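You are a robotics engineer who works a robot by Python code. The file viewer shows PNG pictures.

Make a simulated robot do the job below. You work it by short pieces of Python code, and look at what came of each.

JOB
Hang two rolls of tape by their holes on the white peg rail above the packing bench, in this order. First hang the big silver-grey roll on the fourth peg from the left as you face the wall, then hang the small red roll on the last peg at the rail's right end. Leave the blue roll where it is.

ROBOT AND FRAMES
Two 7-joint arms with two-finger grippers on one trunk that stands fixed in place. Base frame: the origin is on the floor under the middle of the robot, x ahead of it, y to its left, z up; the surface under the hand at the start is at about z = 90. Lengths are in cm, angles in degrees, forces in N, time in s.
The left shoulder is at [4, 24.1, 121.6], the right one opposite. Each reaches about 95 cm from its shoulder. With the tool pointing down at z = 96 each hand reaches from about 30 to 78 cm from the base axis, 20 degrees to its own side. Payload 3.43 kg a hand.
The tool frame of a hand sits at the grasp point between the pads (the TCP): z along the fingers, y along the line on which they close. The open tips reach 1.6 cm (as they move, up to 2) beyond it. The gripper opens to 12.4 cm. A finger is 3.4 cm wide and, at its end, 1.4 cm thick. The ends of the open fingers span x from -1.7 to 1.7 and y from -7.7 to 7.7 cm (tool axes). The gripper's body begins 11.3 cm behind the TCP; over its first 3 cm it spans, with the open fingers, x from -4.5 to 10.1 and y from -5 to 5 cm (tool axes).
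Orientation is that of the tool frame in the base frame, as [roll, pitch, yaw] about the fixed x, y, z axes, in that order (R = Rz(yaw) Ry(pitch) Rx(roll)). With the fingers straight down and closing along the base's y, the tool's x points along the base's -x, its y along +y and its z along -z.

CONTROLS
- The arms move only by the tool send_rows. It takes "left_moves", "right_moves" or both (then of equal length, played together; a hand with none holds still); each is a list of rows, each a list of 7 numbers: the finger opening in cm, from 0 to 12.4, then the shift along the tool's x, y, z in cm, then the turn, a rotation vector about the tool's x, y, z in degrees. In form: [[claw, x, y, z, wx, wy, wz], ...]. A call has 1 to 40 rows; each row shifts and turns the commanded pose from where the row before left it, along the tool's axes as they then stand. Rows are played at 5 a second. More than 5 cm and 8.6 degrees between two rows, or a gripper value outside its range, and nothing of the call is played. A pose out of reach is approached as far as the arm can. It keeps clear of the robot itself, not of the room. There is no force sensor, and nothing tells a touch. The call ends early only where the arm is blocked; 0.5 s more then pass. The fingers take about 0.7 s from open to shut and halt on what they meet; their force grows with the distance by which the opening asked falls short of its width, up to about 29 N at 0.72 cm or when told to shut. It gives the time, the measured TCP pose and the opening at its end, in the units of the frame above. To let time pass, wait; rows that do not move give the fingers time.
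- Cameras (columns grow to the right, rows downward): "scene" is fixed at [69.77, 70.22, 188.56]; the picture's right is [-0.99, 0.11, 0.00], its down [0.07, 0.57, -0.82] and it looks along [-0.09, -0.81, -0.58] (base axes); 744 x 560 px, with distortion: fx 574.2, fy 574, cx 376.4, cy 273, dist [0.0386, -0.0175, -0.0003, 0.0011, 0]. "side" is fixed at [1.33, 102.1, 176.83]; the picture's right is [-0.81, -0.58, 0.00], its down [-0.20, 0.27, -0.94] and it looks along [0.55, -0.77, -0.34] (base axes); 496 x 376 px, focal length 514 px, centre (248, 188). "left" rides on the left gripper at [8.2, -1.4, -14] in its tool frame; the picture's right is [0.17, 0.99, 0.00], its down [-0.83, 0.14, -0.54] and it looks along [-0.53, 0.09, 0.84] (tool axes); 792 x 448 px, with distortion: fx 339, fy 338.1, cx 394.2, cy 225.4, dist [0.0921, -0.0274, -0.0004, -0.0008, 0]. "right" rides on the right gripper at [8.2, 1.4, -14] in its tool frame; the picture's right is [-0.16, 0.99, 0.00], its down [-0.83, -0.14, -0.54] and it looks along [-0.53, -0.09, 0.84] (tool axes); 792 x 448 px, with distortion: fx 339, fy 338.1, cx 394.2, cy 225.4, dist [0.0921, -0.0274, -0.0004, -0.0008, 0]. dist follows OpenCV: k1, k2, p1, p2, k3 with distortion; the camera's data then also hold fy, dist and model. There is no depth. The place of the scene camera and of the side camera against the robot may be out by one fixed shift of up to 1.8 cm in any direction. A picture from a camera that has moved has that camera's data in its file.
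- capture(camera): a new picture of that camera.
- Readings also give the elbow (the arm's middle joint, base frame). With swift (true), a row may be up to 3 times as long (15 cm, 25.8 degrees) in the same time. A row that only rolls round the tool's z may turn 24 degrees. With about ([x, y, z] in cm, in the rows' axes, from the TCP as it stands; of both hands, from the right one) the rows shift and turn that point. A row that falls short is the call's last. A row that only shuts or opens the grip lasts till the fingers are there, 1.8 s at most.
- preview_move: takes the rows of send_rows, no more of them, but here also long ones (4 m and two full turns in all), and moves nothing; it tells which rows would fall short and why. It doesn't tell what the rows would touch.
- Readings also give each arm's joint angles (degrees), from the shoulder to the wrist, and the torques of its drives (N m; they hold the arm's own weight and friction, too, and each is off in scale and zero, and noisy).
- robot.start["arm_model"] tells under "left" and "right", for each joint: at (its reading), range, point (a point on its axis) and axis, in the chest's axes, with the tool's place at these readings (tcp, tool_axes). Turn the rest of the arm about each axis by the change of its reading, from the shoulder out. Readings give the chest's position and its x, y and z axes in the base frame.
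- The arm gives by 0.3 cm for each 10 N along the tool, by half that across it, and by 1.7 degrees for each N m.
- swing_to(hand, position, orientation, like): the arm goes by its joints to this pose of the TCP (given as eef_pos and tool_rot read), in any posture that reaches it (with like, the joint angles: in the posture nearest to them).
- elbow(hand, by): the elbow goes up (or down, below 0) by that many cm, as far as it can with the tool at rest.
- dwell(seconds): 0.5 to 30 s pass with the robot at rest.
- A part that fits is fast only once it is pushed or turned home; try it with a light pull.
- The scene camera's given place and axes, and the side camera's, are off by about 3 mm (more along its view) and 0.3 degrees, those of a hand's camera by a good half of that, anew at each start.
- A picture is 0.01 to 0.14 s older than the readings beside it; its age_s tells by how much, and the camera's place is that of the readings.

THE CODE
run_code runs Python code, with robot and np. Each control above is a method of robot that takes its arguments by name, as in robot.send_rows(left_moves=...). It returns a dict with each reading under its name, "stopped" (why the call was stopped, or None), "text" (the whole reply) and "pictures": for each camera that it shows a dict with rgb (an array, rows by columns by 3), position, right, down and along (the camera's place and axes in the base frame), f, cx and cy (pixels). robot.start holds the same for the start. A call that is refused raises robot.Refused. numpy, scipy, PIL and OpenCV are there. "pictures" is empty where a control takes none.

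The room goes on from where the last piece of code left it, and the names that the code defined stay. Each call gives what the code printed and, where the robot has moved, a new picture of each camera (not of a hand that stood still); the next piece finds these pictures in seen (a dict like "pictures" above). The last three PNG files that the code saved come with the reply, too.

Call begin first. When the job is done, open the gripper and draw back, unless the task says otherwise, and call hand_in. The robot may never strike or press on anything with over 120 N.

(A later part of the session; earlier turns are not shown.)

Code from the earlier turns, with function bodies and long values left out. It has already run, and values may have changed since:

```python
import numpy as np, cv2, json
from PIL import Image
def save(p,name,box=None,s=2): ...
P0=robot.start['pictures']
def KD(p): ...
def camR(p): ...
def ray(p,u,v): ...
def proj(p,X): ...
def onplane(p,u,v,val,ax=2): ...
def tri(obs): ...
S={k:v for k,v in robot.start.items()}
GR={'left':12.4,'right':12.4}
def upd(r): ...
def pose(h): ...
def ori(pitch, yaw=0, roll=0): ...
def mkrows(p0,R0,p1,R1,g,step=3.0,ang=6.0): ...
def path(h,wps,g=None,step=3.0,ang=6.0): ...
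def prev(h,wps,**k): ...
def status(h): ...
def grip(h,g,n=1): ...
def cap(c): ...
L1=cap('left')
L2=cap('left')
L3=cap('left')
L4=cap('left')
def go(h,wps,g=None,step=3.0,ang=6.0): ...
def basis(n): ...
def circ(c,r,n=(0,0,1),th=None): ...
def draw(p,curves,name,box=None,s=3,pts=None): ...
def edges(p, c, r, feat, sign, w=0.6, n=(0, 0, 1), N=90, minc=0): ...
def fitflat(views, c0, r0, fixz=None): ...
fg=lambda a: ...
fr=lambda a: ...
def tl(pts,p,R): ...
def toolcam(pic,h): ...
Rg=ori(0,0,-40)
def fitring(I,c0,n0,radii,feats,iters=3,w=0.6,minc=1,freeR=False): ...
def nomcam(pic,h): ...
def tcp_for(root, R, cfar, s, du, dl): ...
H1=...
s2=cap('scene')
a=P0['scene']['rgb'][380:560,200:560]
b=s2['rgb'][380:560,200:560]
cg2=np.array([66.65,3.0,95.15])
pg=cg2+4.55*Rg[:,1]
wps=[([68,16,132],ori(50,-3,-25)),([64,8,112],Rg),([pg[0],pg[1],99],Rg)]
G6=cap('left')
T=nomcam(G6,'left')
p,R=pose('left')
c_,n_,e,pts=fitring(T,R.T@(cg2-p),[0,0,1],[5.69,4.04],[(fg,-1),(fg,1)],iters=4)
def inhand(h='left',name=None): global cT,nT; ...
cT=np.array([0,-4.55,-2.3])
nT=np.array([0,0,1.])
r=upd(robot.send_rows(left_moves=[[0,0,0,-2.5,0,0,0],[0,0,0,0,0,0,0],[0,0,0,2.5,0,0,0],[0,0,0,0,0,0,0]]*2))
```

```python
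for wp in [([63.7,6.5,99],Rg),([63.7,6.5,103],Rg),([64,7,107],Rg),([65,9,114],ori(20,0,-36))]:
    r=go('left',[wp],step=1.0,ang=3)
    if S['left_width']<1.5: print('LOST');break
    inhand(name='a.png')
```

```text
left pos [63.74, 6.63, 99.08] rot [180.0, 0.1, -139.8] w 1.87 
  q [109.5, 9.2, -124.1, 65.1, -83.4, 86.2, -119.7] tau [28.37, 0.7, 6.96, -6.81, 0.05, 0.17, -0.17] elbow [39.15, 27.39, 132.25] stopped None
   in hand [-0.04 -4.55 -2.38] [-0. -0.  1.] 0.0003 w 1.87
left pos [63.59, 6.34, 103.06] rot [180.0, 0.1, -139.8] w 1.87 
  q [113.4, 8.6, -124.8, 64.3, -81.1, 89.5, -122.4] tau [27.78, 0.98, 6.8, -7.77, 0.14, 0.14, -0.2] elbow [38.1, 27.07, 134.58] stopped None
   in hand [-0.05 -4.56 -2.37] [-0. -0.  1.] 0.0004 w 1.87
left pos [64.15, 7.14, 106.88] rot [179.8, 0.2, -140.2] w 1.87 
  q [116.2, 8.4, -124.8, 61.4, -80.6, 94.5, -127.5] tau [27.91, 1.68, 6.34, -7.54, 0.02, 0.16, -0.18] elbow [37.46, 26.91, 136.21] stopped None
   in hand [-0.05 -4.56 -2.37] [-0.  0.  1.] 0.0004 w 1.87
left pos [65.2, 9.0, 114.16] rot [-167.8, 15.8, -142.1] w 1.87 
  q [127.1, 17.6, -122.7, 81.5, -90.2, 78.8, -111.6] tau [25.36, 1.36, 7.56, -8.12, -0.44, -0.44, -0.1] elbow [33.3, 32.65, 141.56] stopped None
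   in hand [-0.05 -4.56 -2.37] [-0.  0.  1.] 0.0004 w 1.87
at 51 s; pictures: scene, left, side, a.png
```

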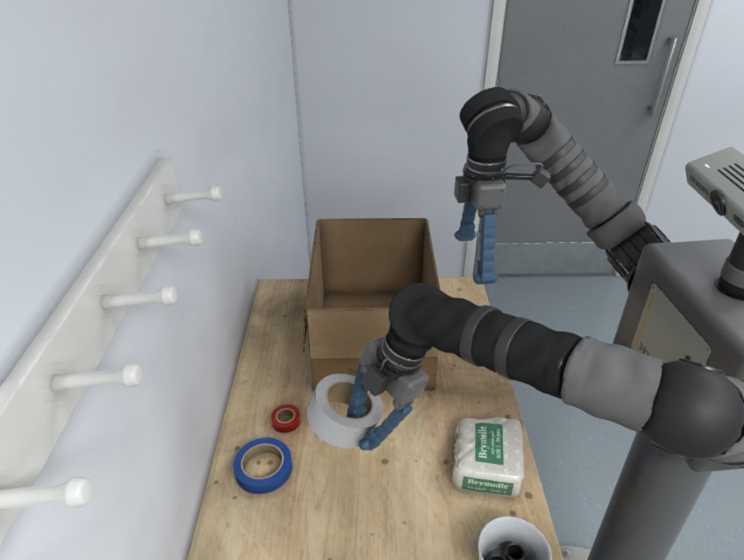

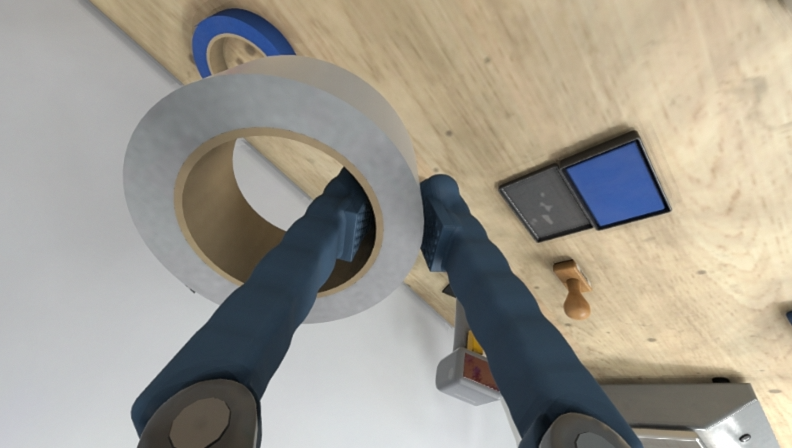

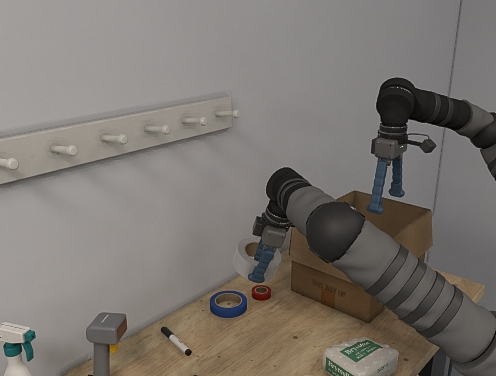

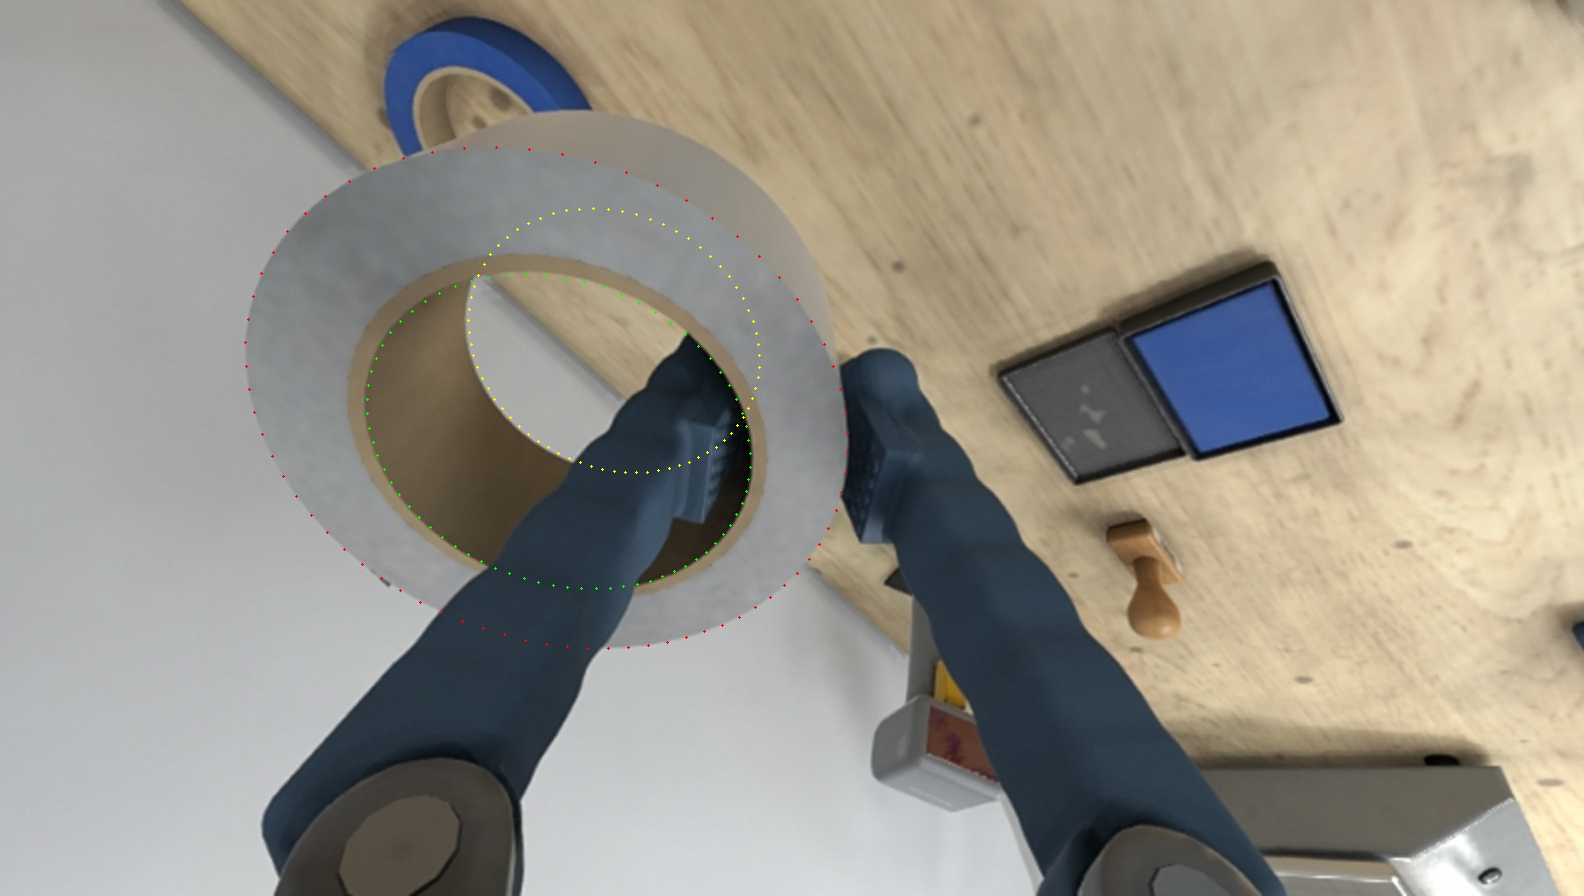

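```python
YW=-5.8
Rp=ori(82.5,YW);ax=Rp[:,2];lat=Rp[:,1];upv=-Rp[:,0]
head4=np.array([87.6,15.32,147.9]);root4=head4+7.4*ax;print(root4)
Rh=ori(82.5,YW,-25)
cfar=cT+4.8*nT
pre=tcp_for(root4,Rh,cfar,12,1.5,-0.9);print(pre)
for wp in [([67,12,122],ori(45,-2,-30)),([71,16,133],ori(68,-4,-27)),(pre,Rh)]:
    r=go('left',[wp],step=1.5,ang=3.5)
    if S['left_width']<1.5: print('LOST');break
    H2=inhand(name='a.png')
def pegcurves(root,head):
    a=(root-head)/np.linalg.norm(root-head)
    return [circ(head,1.2,a)[::3],circ(root,0.9,a)[::3]]
def rollrel(h,root):
    p,R=pose(h);out=[]
    for c in (cT+W*nT,cT):
        d=p+R@c-root;out.append((round(-d@ax,2),round(-d@upv,2),round(-d@lat,2)))
    print('far face (s,du,dl)',out[0],'near face',out[1])
W=4.8;rollrel('left',root4)
draw(H2,pegcurves(root4,head4),'b.png',s=2)
```

```text
[ 94.9   14.58 146.93]
[ 80.72  21.04 145.37]
left pos [66.83, 11.87, 121.97] rot [-153.7, 37.6, -142.9] w 1.87 
  q [137.3, 25.7, -125.9, 98.9, -109.9, 63.2, -95.3] tau [21.75, -0.83, 7.91, -9.1, -0.88, -0.44, -0.09] elbow [28.31, 37.65, 145.53] stopped None
   in hand [-0.05 -4.57 -2.35] [-0.01  0.    1.  ] 0.0012 w 1.87
left pos [70.72, 16.25, 132.91] rot [-131.2, 55.7, -129.8] w 1.87 
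  q [142.3, 32.5, -128.0, 101.4, -132.5, 53.7, -84.3] tau [21.32, -3.2, 8.11, -9.1, -1.15, -0.25, -0.01] elbow [25.21, 41.65, 145.89] stopped None
   in hand [-0.05 -4.56 -2.36] [-0.  0.  1.] 0.0015 w 1.87
left pos [81.01, 20.76, 145.52] rot [-107.3, 64.0, -111.7] w 1.87 
  q [135.6, 30.0, -123.2, 74.8, -128.0, 36.1, -96.4] tau [24.62, -3.96, 7.94, -8.95, -0.61, -0.66, -0.07] elbow [28.35, 40.18, 143.78] stopped None
   in hand [-0.05 -4.57 -2.35] [-0.01  0.    1.  ] 0.0009 w 1.87
far face (s,du,dl) (np.float64(11.7), np.float64(1.3), np.float64(-0.65)) near face (np.float64(16.5), np.float64(1.32), np.float64(-0.63))
at 59 s; pictures: scene, left, side, a.png, b.png
```

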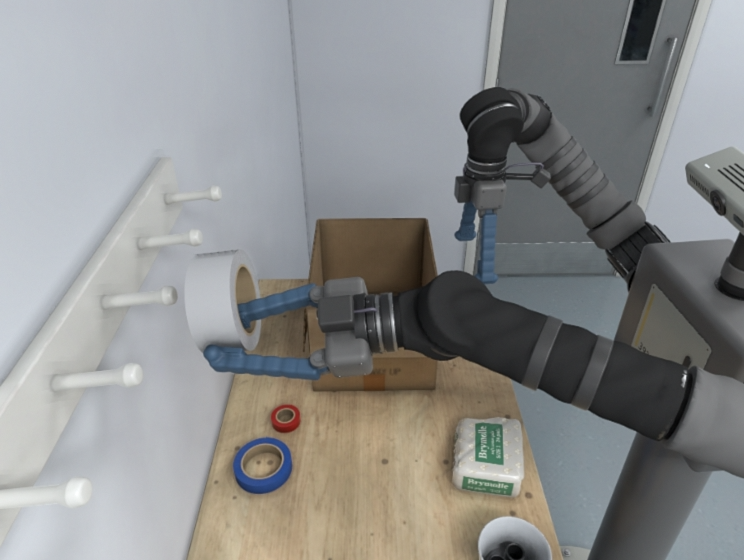

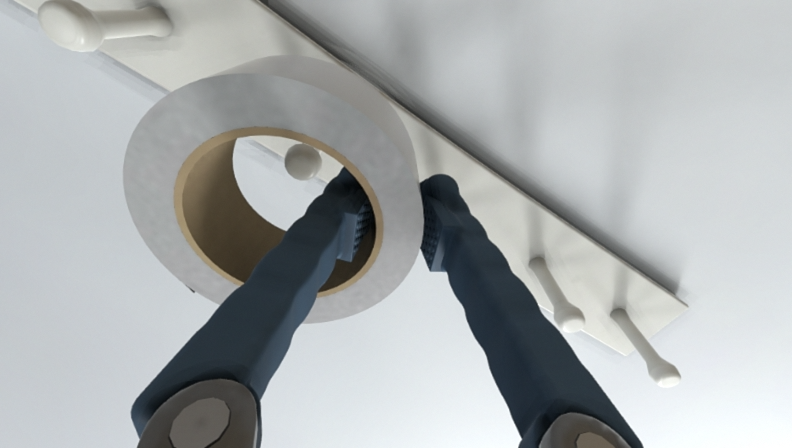

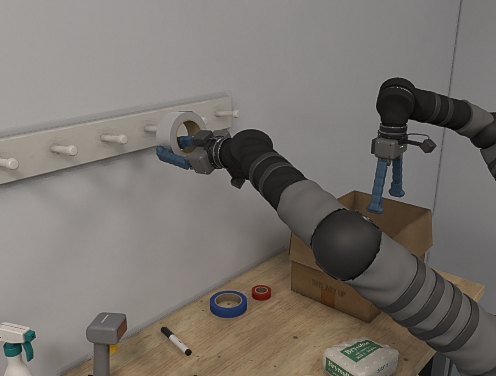

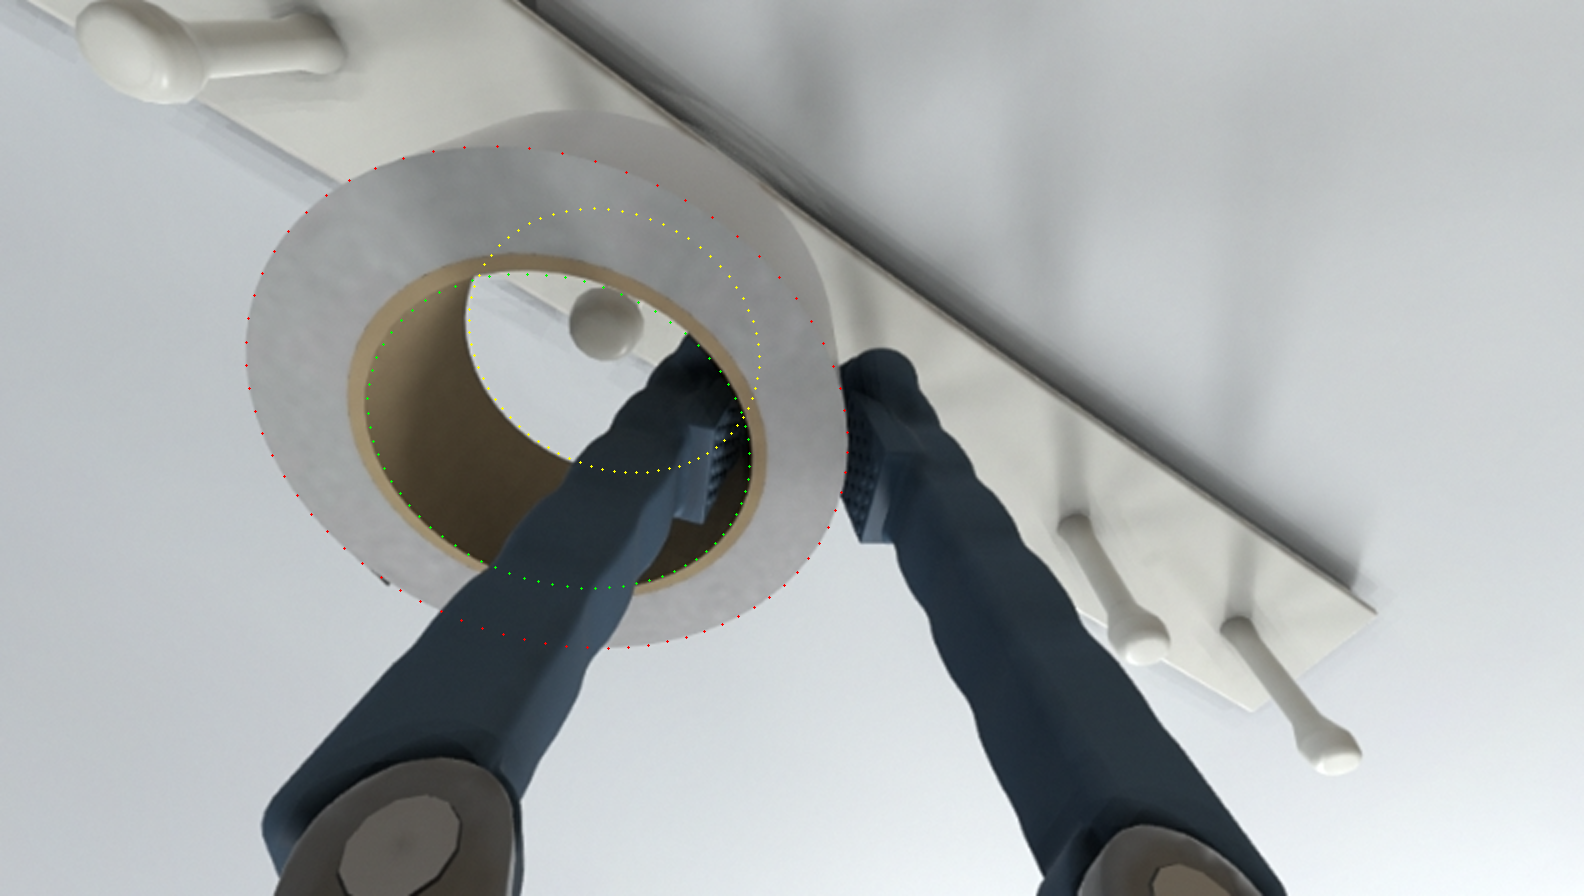

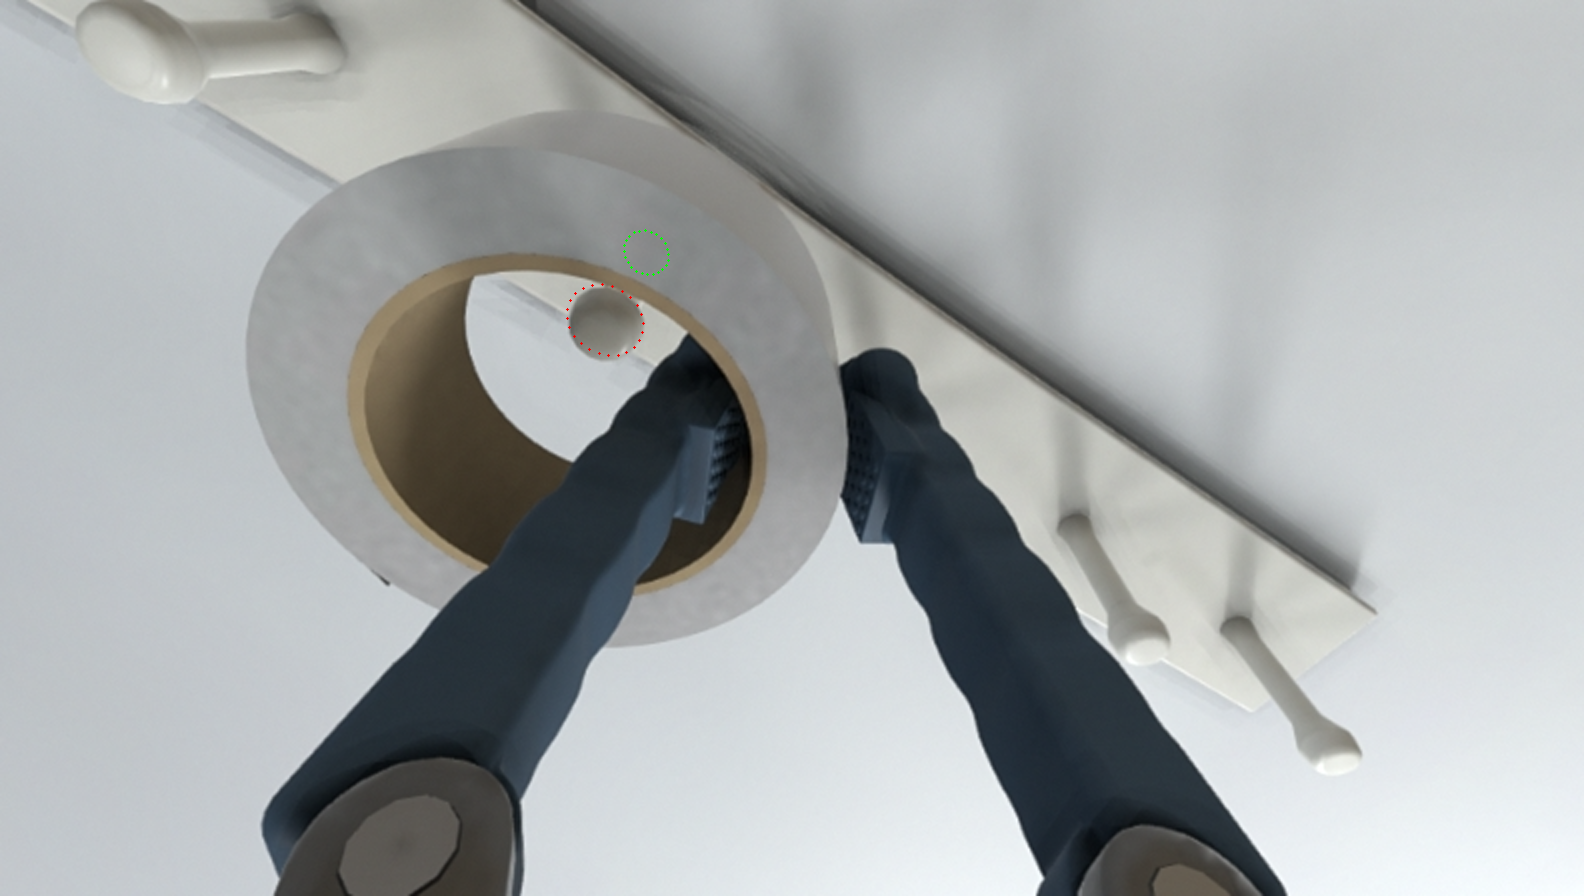

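```python
def rel(h,d,g=None,step=1.0):
    p,R=pose(h);return go(h,[(p+np.array(d),R)],g=g,step=step)
rel('left',ax*7.0-0.1*upv+0.15*lat)
H3=inhand();rollrel('left',root4)
draw(H3,pegcurves(root4,head4),'b.png',s=2)
save(cap('scene'),'a.png',box=(60,200,360,420),s=4)
```

```text
left pos [87.8, 20.35, 144.4] rot [-107.4, 63.9, -111.8] w 1.87 
  q [126.4, 21.3, -120.6, 53.9, -113.7, 29.3, -110.7] tau [27.35, -2.03, 6.84, -8.58, -0.51, -0.93, -0.01] elbow [33.16, 34.94, 141.0] stopped None
   in hand [-0.05 -4.57 -2.34] [-0.01  0.    1.  ] 0.0003 w 1.87
far face (s,du,dl) (np.float64(4.81), np.float64(1.51), np.float64(-0.92)) near face (np.float64(9.61), np.float64(1.53), np.float64(-0.91))
at 61 s; pictures: scene, left, side, b.png, a.png
```

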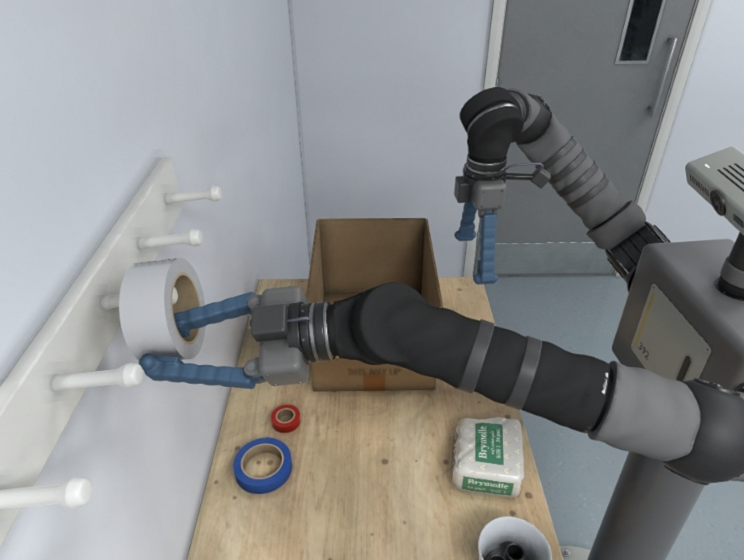

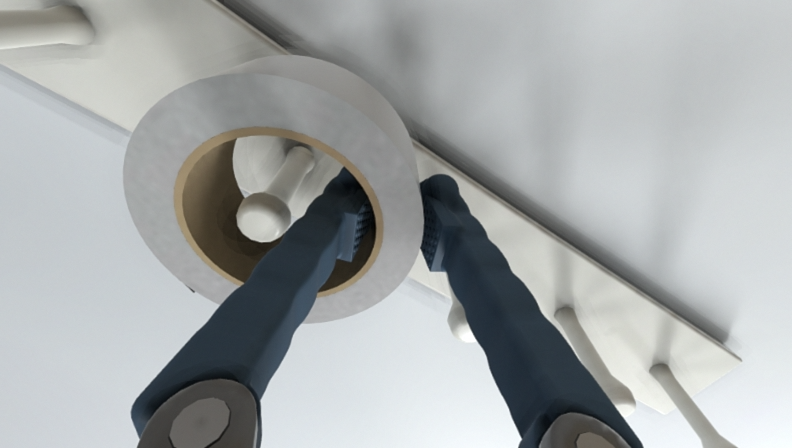

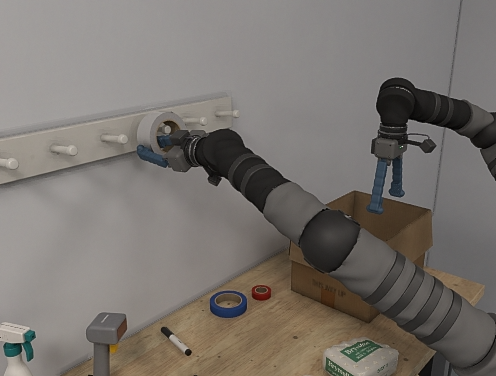

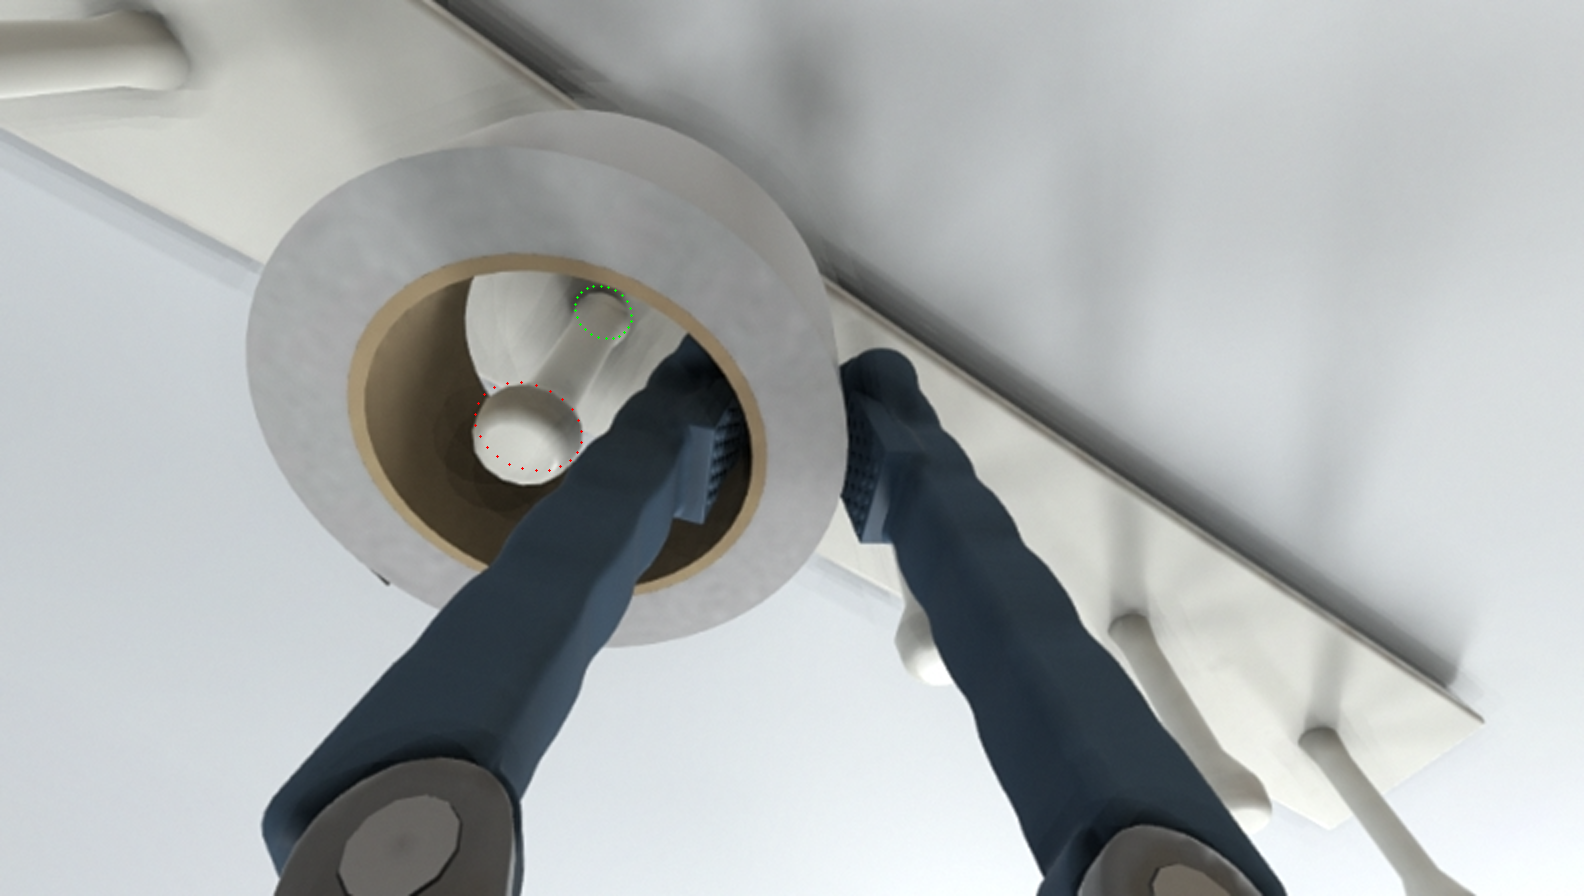

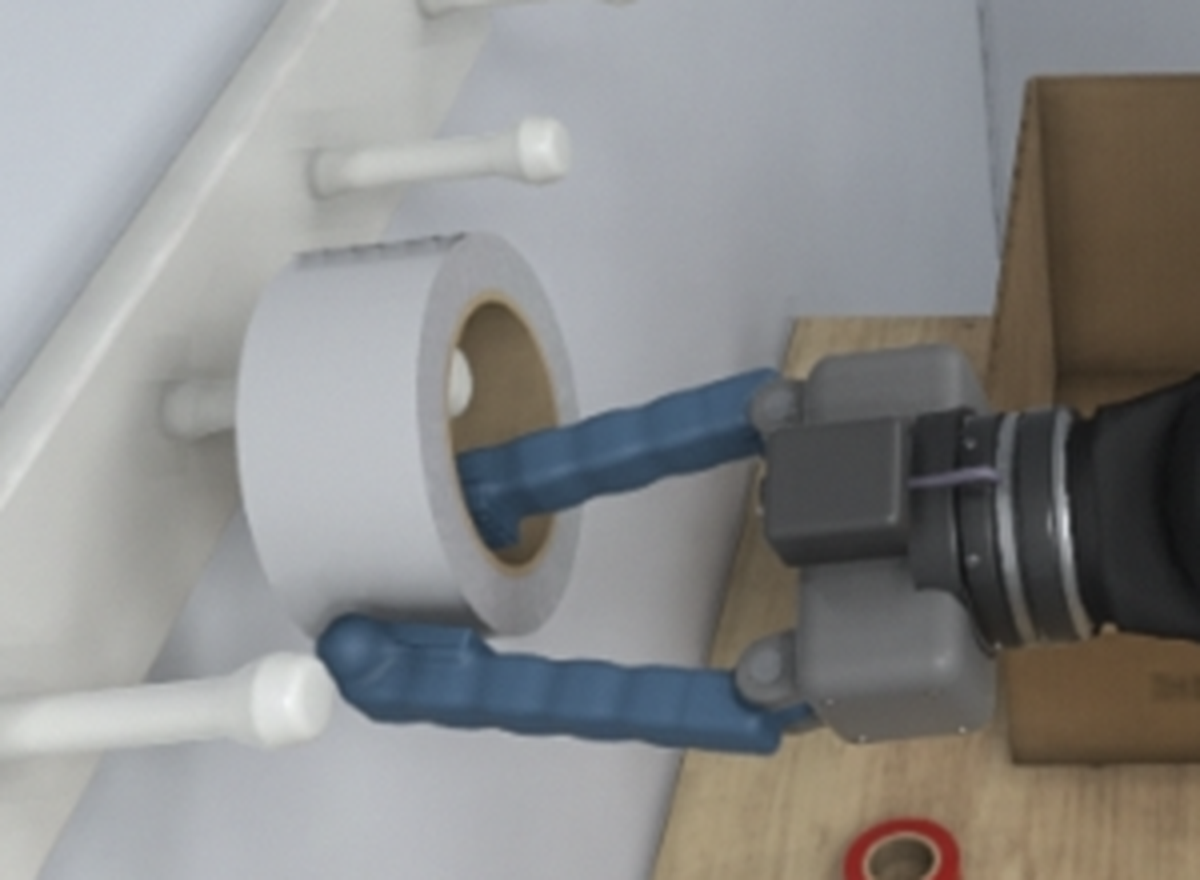

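```python
rel('left',ax*3.75-0.1*upv,step=0.8)
H4=inhand();rollrel('left',root4)
draw(H4,pegcurves(root4,head4),'b.png',s=2)
rel('left',-0.9*upv-0.75*lat,step=0.4)
H5=inhand();rollrel('left',root4)
draw(H5,pegcurves(root4,head4),'c.png',s=2)
save(cap('scene'),'a.png',box=(60,200,360,420),s=4)
```

```text
left pos [91.52, 19.94, 143.92] rot [-107.2, 64.1, -111.5] w 1.87 
  q [119.2, 14.4, -115.0, 36.4, -100.3, 28.2, -129.6] tau [29.17, -1.45, 5.26, -7.45, -0.15, -1.07, -0.05] elbow [36.07, 30.57, 138.34] stopped None
   in hand [-0.05 -4.57 -2.36] [-0.01  0.    1.  ] 0.0009 w 1.87
far face (s,du,dl) (np.float64(1.05), np.float64(1.51), np.float64(-0.89)) near face (np.float64(5.85), np.float64(1.54), np.float64(-0.87))
left pos [91.29, 19.33, 142.93] rot [-107.2, 64.1, -111.5] w 1.87 
  q [119.9, 15.1, -117.3, 40.0, -104.5, 27.2, -122.5] tau [29.95, -0.23, 5.47, -7.37, -0.2, -0.92, -0.08] elbow [36.1, 30.92, 138.33] stopped None
   in hand [-0.05 -4.57 -2.35] [-0.01  0.    1.  ] 0.0011 w 1.87
far face (s,du,dl) (np.float64(1.08), np.float64(2.51), np.float64(-0.27)) near face (np.float64(5.88), np.float64(2.54), np.float64(-0.24))
at 63 s; pictures: scene, left, side, b.png, c.png, a.png
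```

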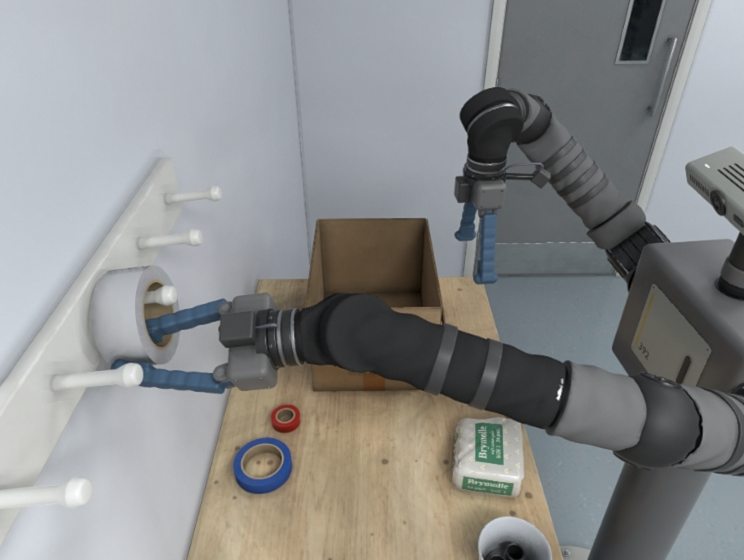

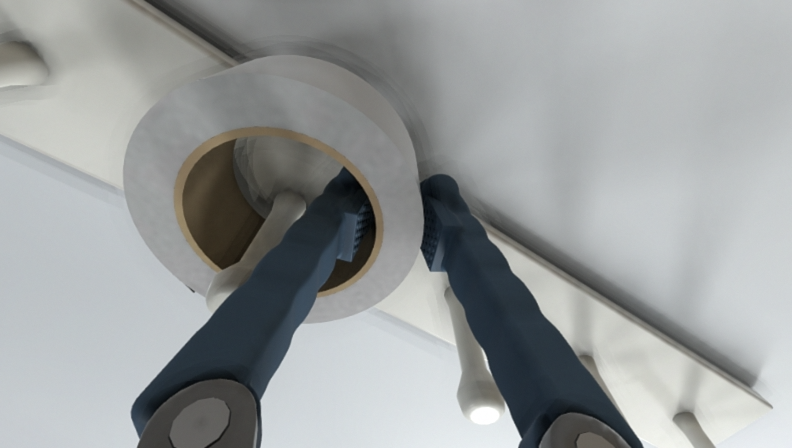

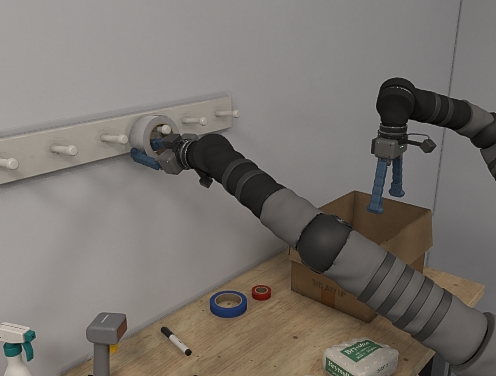

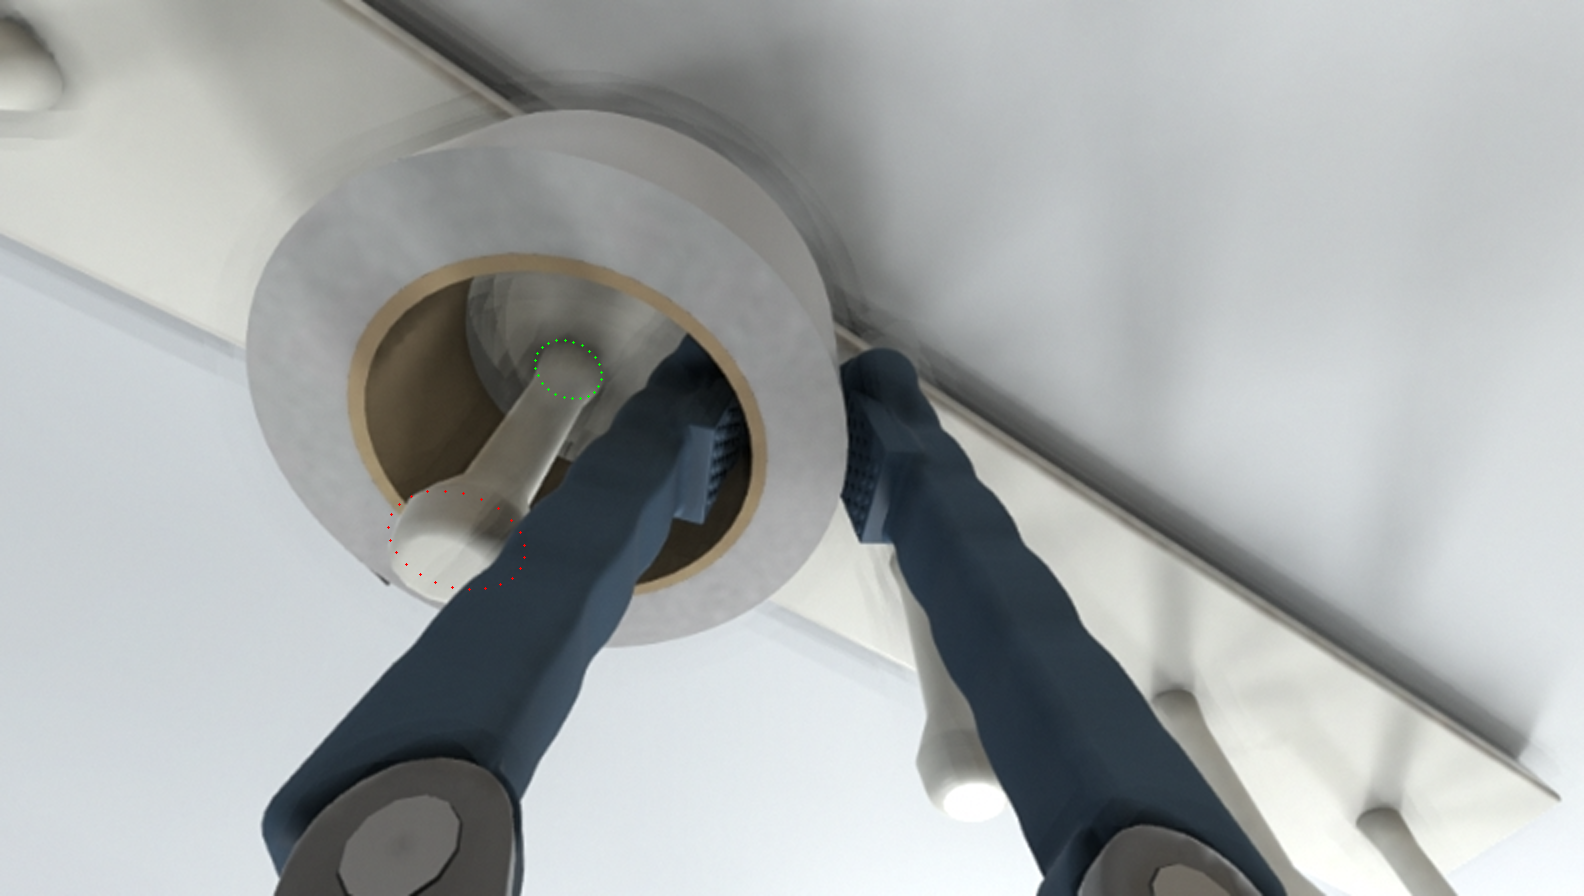

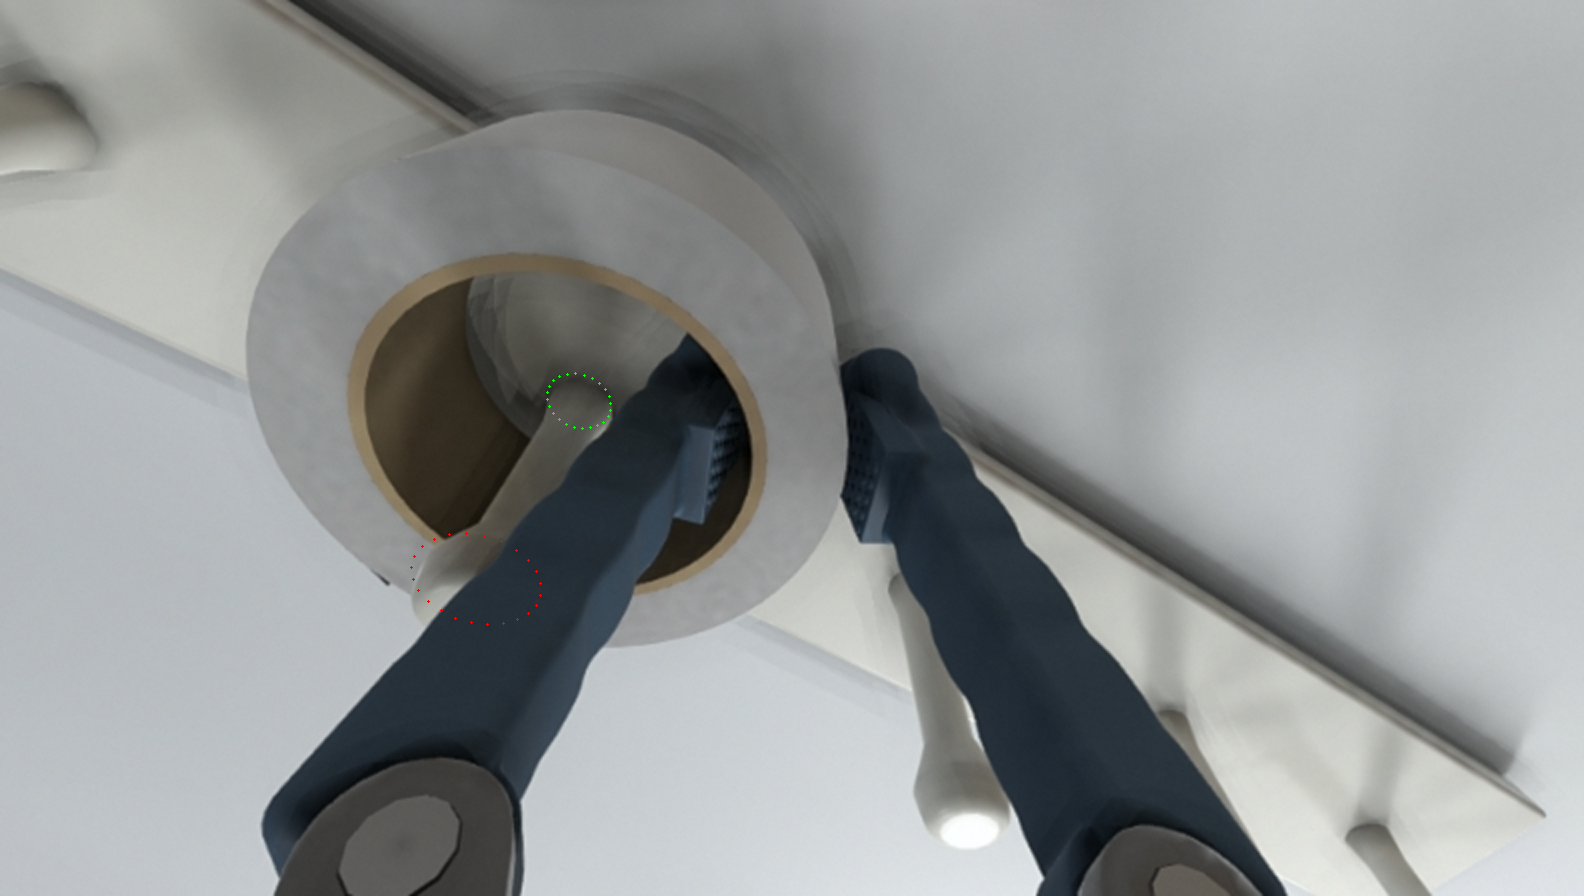

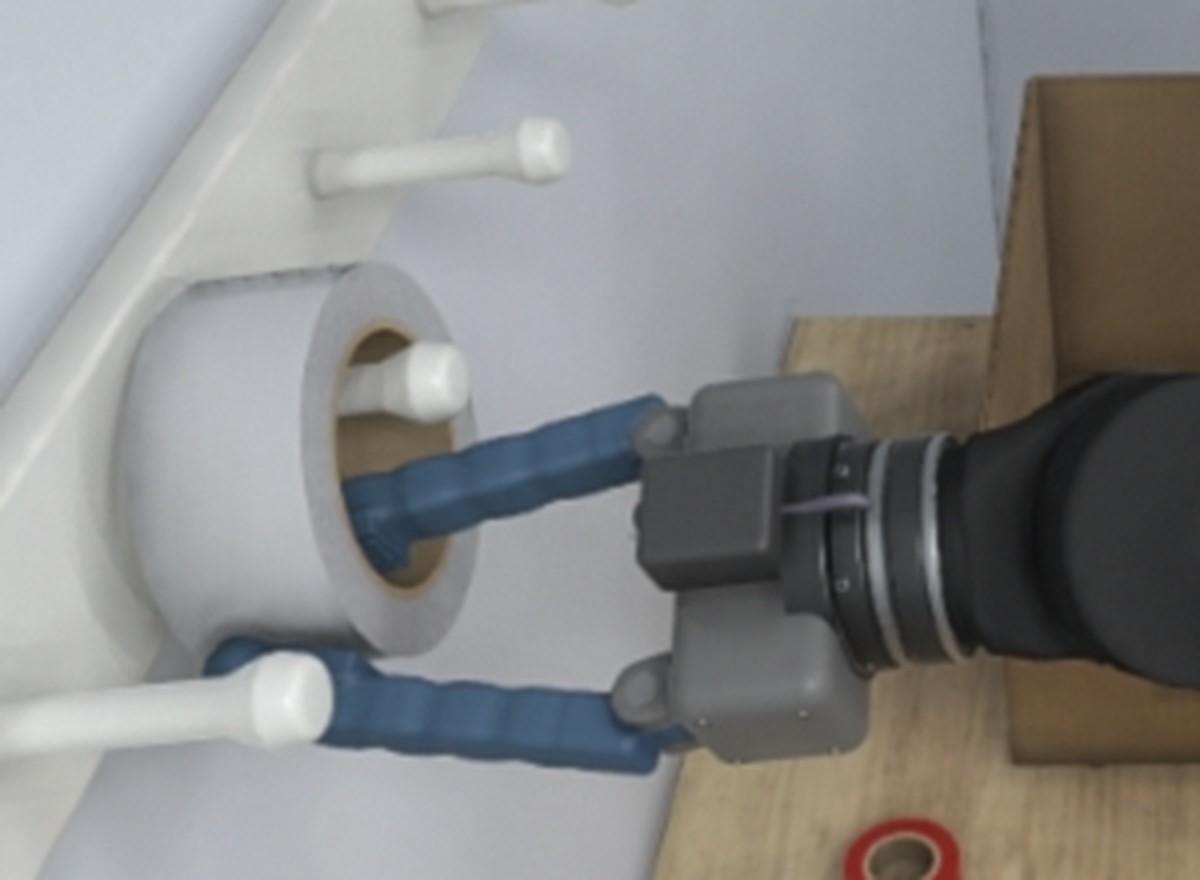

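```python
rel('left',-0.2*upv-0.15*lat+0.1*ax,step=0.4)
inhand();rollrel('left',root4)
grip('left',2.3,2);grip('left',3.3,3)
H6=inhand(name='b.png');rollrel('left',root4)
save(cap('scene'),'a.png',box=(60,200,360,420),s=4)
```

```text
left pos [91.44, 19.07, 142.69] rot [-107.2, 64.1, -111.5] w 1.87 
  q [119.9, 15.1, -117.7, 40.5, -105.4, 27.0, -121.1] tau [30.15, -1.17, 5.48, -7.48, -0.35, -1.07, -0.06] elbow [36.1, 30.92, 138.33] stopped None
   in hand [-0.04 -4.57 -2.36] [-0.01  0.    1.  ] 0.0004 w 1.87
far face (s,du,dl) (np.float64(0.88), np.float64(2.73), np.float64(-0.01)) near face (np.float64(5.68), np.float64(2.76), np.float64(0.0))
left pos [91.33, 19.06, 142.97] rot [-107.2, 64.1, -111.5] w 2.23 
  q [119.9, 15.0, -117.5, 40.3, -105.0, 27.2, -121.7] tau [26.91, -1.26, 4.97, -6.58, -0.23, -0.71, -0.1] elbow [35.87, 30.69, 138.19] stopped None
left pos [91.33, 19.11, 142.73] rot [-107.2, 64.1, -111.5] w 3.25 
  q [119.9, 15.1, -117.6, 40.5, -105.3, 27.1, -121.2] tau [27.47, -0.46, 4.85, -7.09, -0.23, -0.64, -0.14] elbow [36.15, 30.94, 138.23] stopped None
   in hand [ 0.27 -4.3  -1.77] [-0.05  0.    1.  ] 0.0009 w 3.25
far face (s,du,dl) (np.float64(0.41), np.float64(2.93), np.float64(-0.23)) near face (np.float64(5.2), np.float64(3.13), np.float64(-0.14))
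at 66 s; pictures: scene, left, side, b.png, a.png
```

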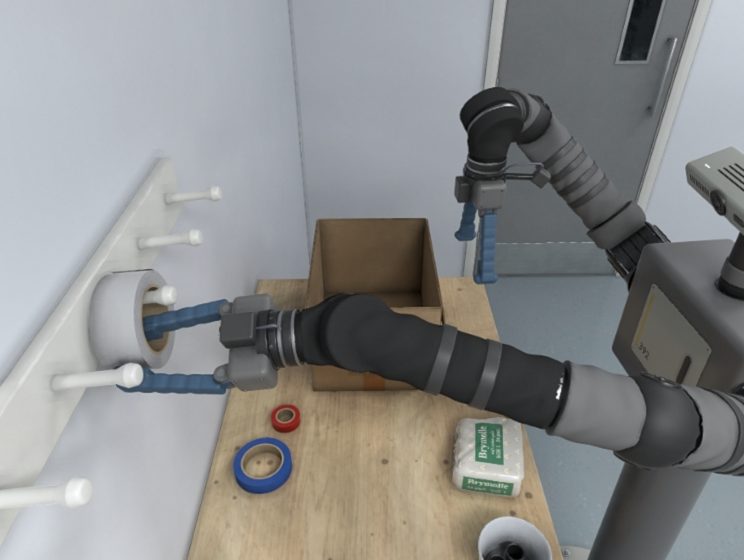

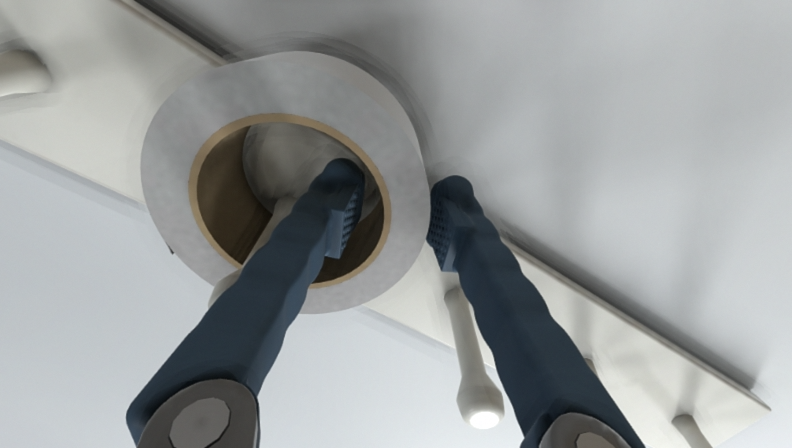

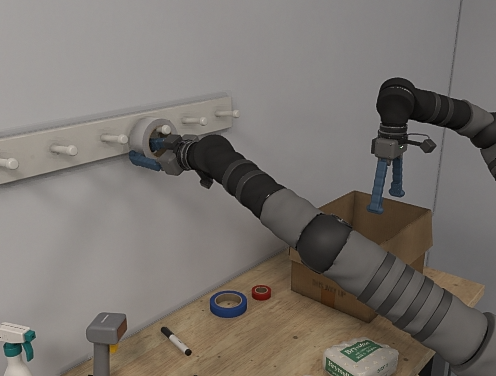

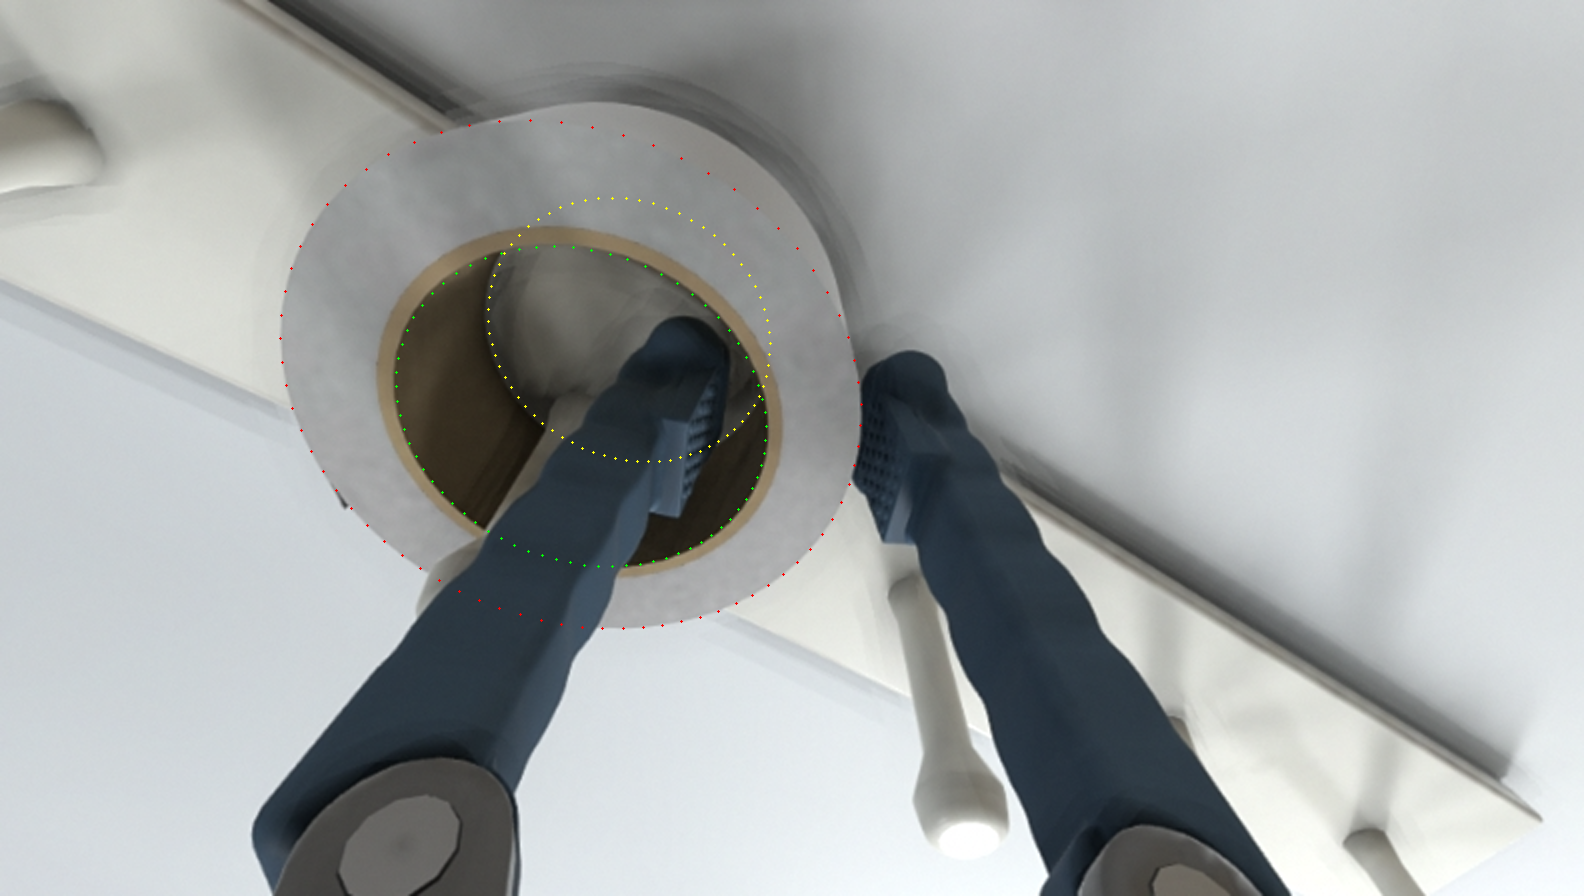

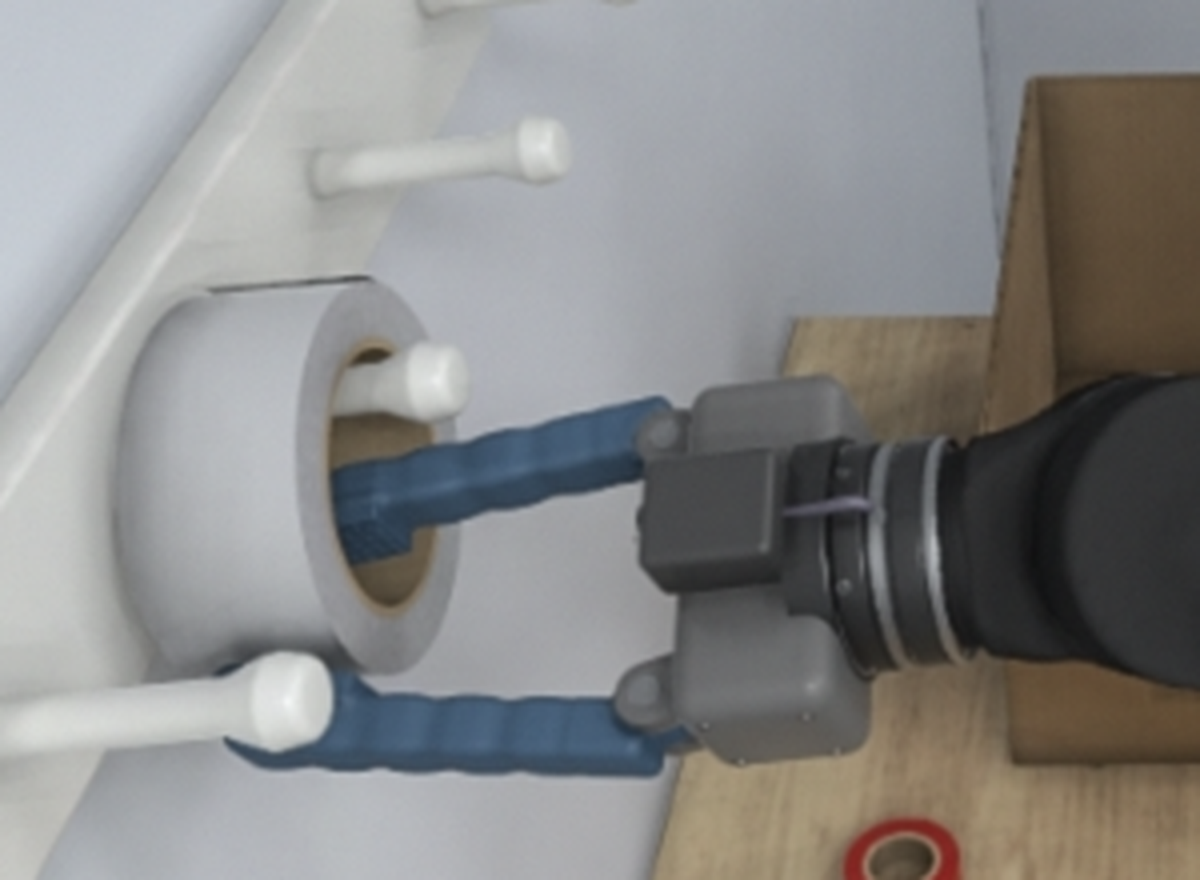

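```python
r=upd(robot.send_rows(left_moves=[[3.4,0.3,0.25,0,0,0,0]]+[[3.4,0,0,-0.8,0,0,0]]*6));GR['left']=3.4;status('left')
save(cap('left'),'b.png')
r=upd(robot.send_rows(left_moves=[[3.4,0,0,-1.5,0,0,0]]*7));status('left')
save(cap('scene'),'a.png',box=(60,200,360,420),s=4)
```

```text
left pos [86.52, 19.68, 143.09] rot [-107.0, 64.1, -111.5] w 3.38 
  q [128.9, 22.6, -124.9, 60.9, -121.9, 28.9, -98.3] tau [25.35, -1.71, 6.23, -7.82, -0.46, -0.29, -0.12] elbow [32.28, 35.53, 142.09] stopped None
left pos [76.17, 20.62, 144.32] rot [-106.9, 64.1, -111.4] w 3.38 
  q [141.0, 35.0, -125.5, 88.2, -136.8, 41.1, -88.0] tau [20.57, -4.6, 7.47, -8.46, -0.52, -0.25, -0.18] elbow [25.29, 42.93, 145.2] stopped None
at 70 s; pictures: scene, left, side, b.png, a.png
```

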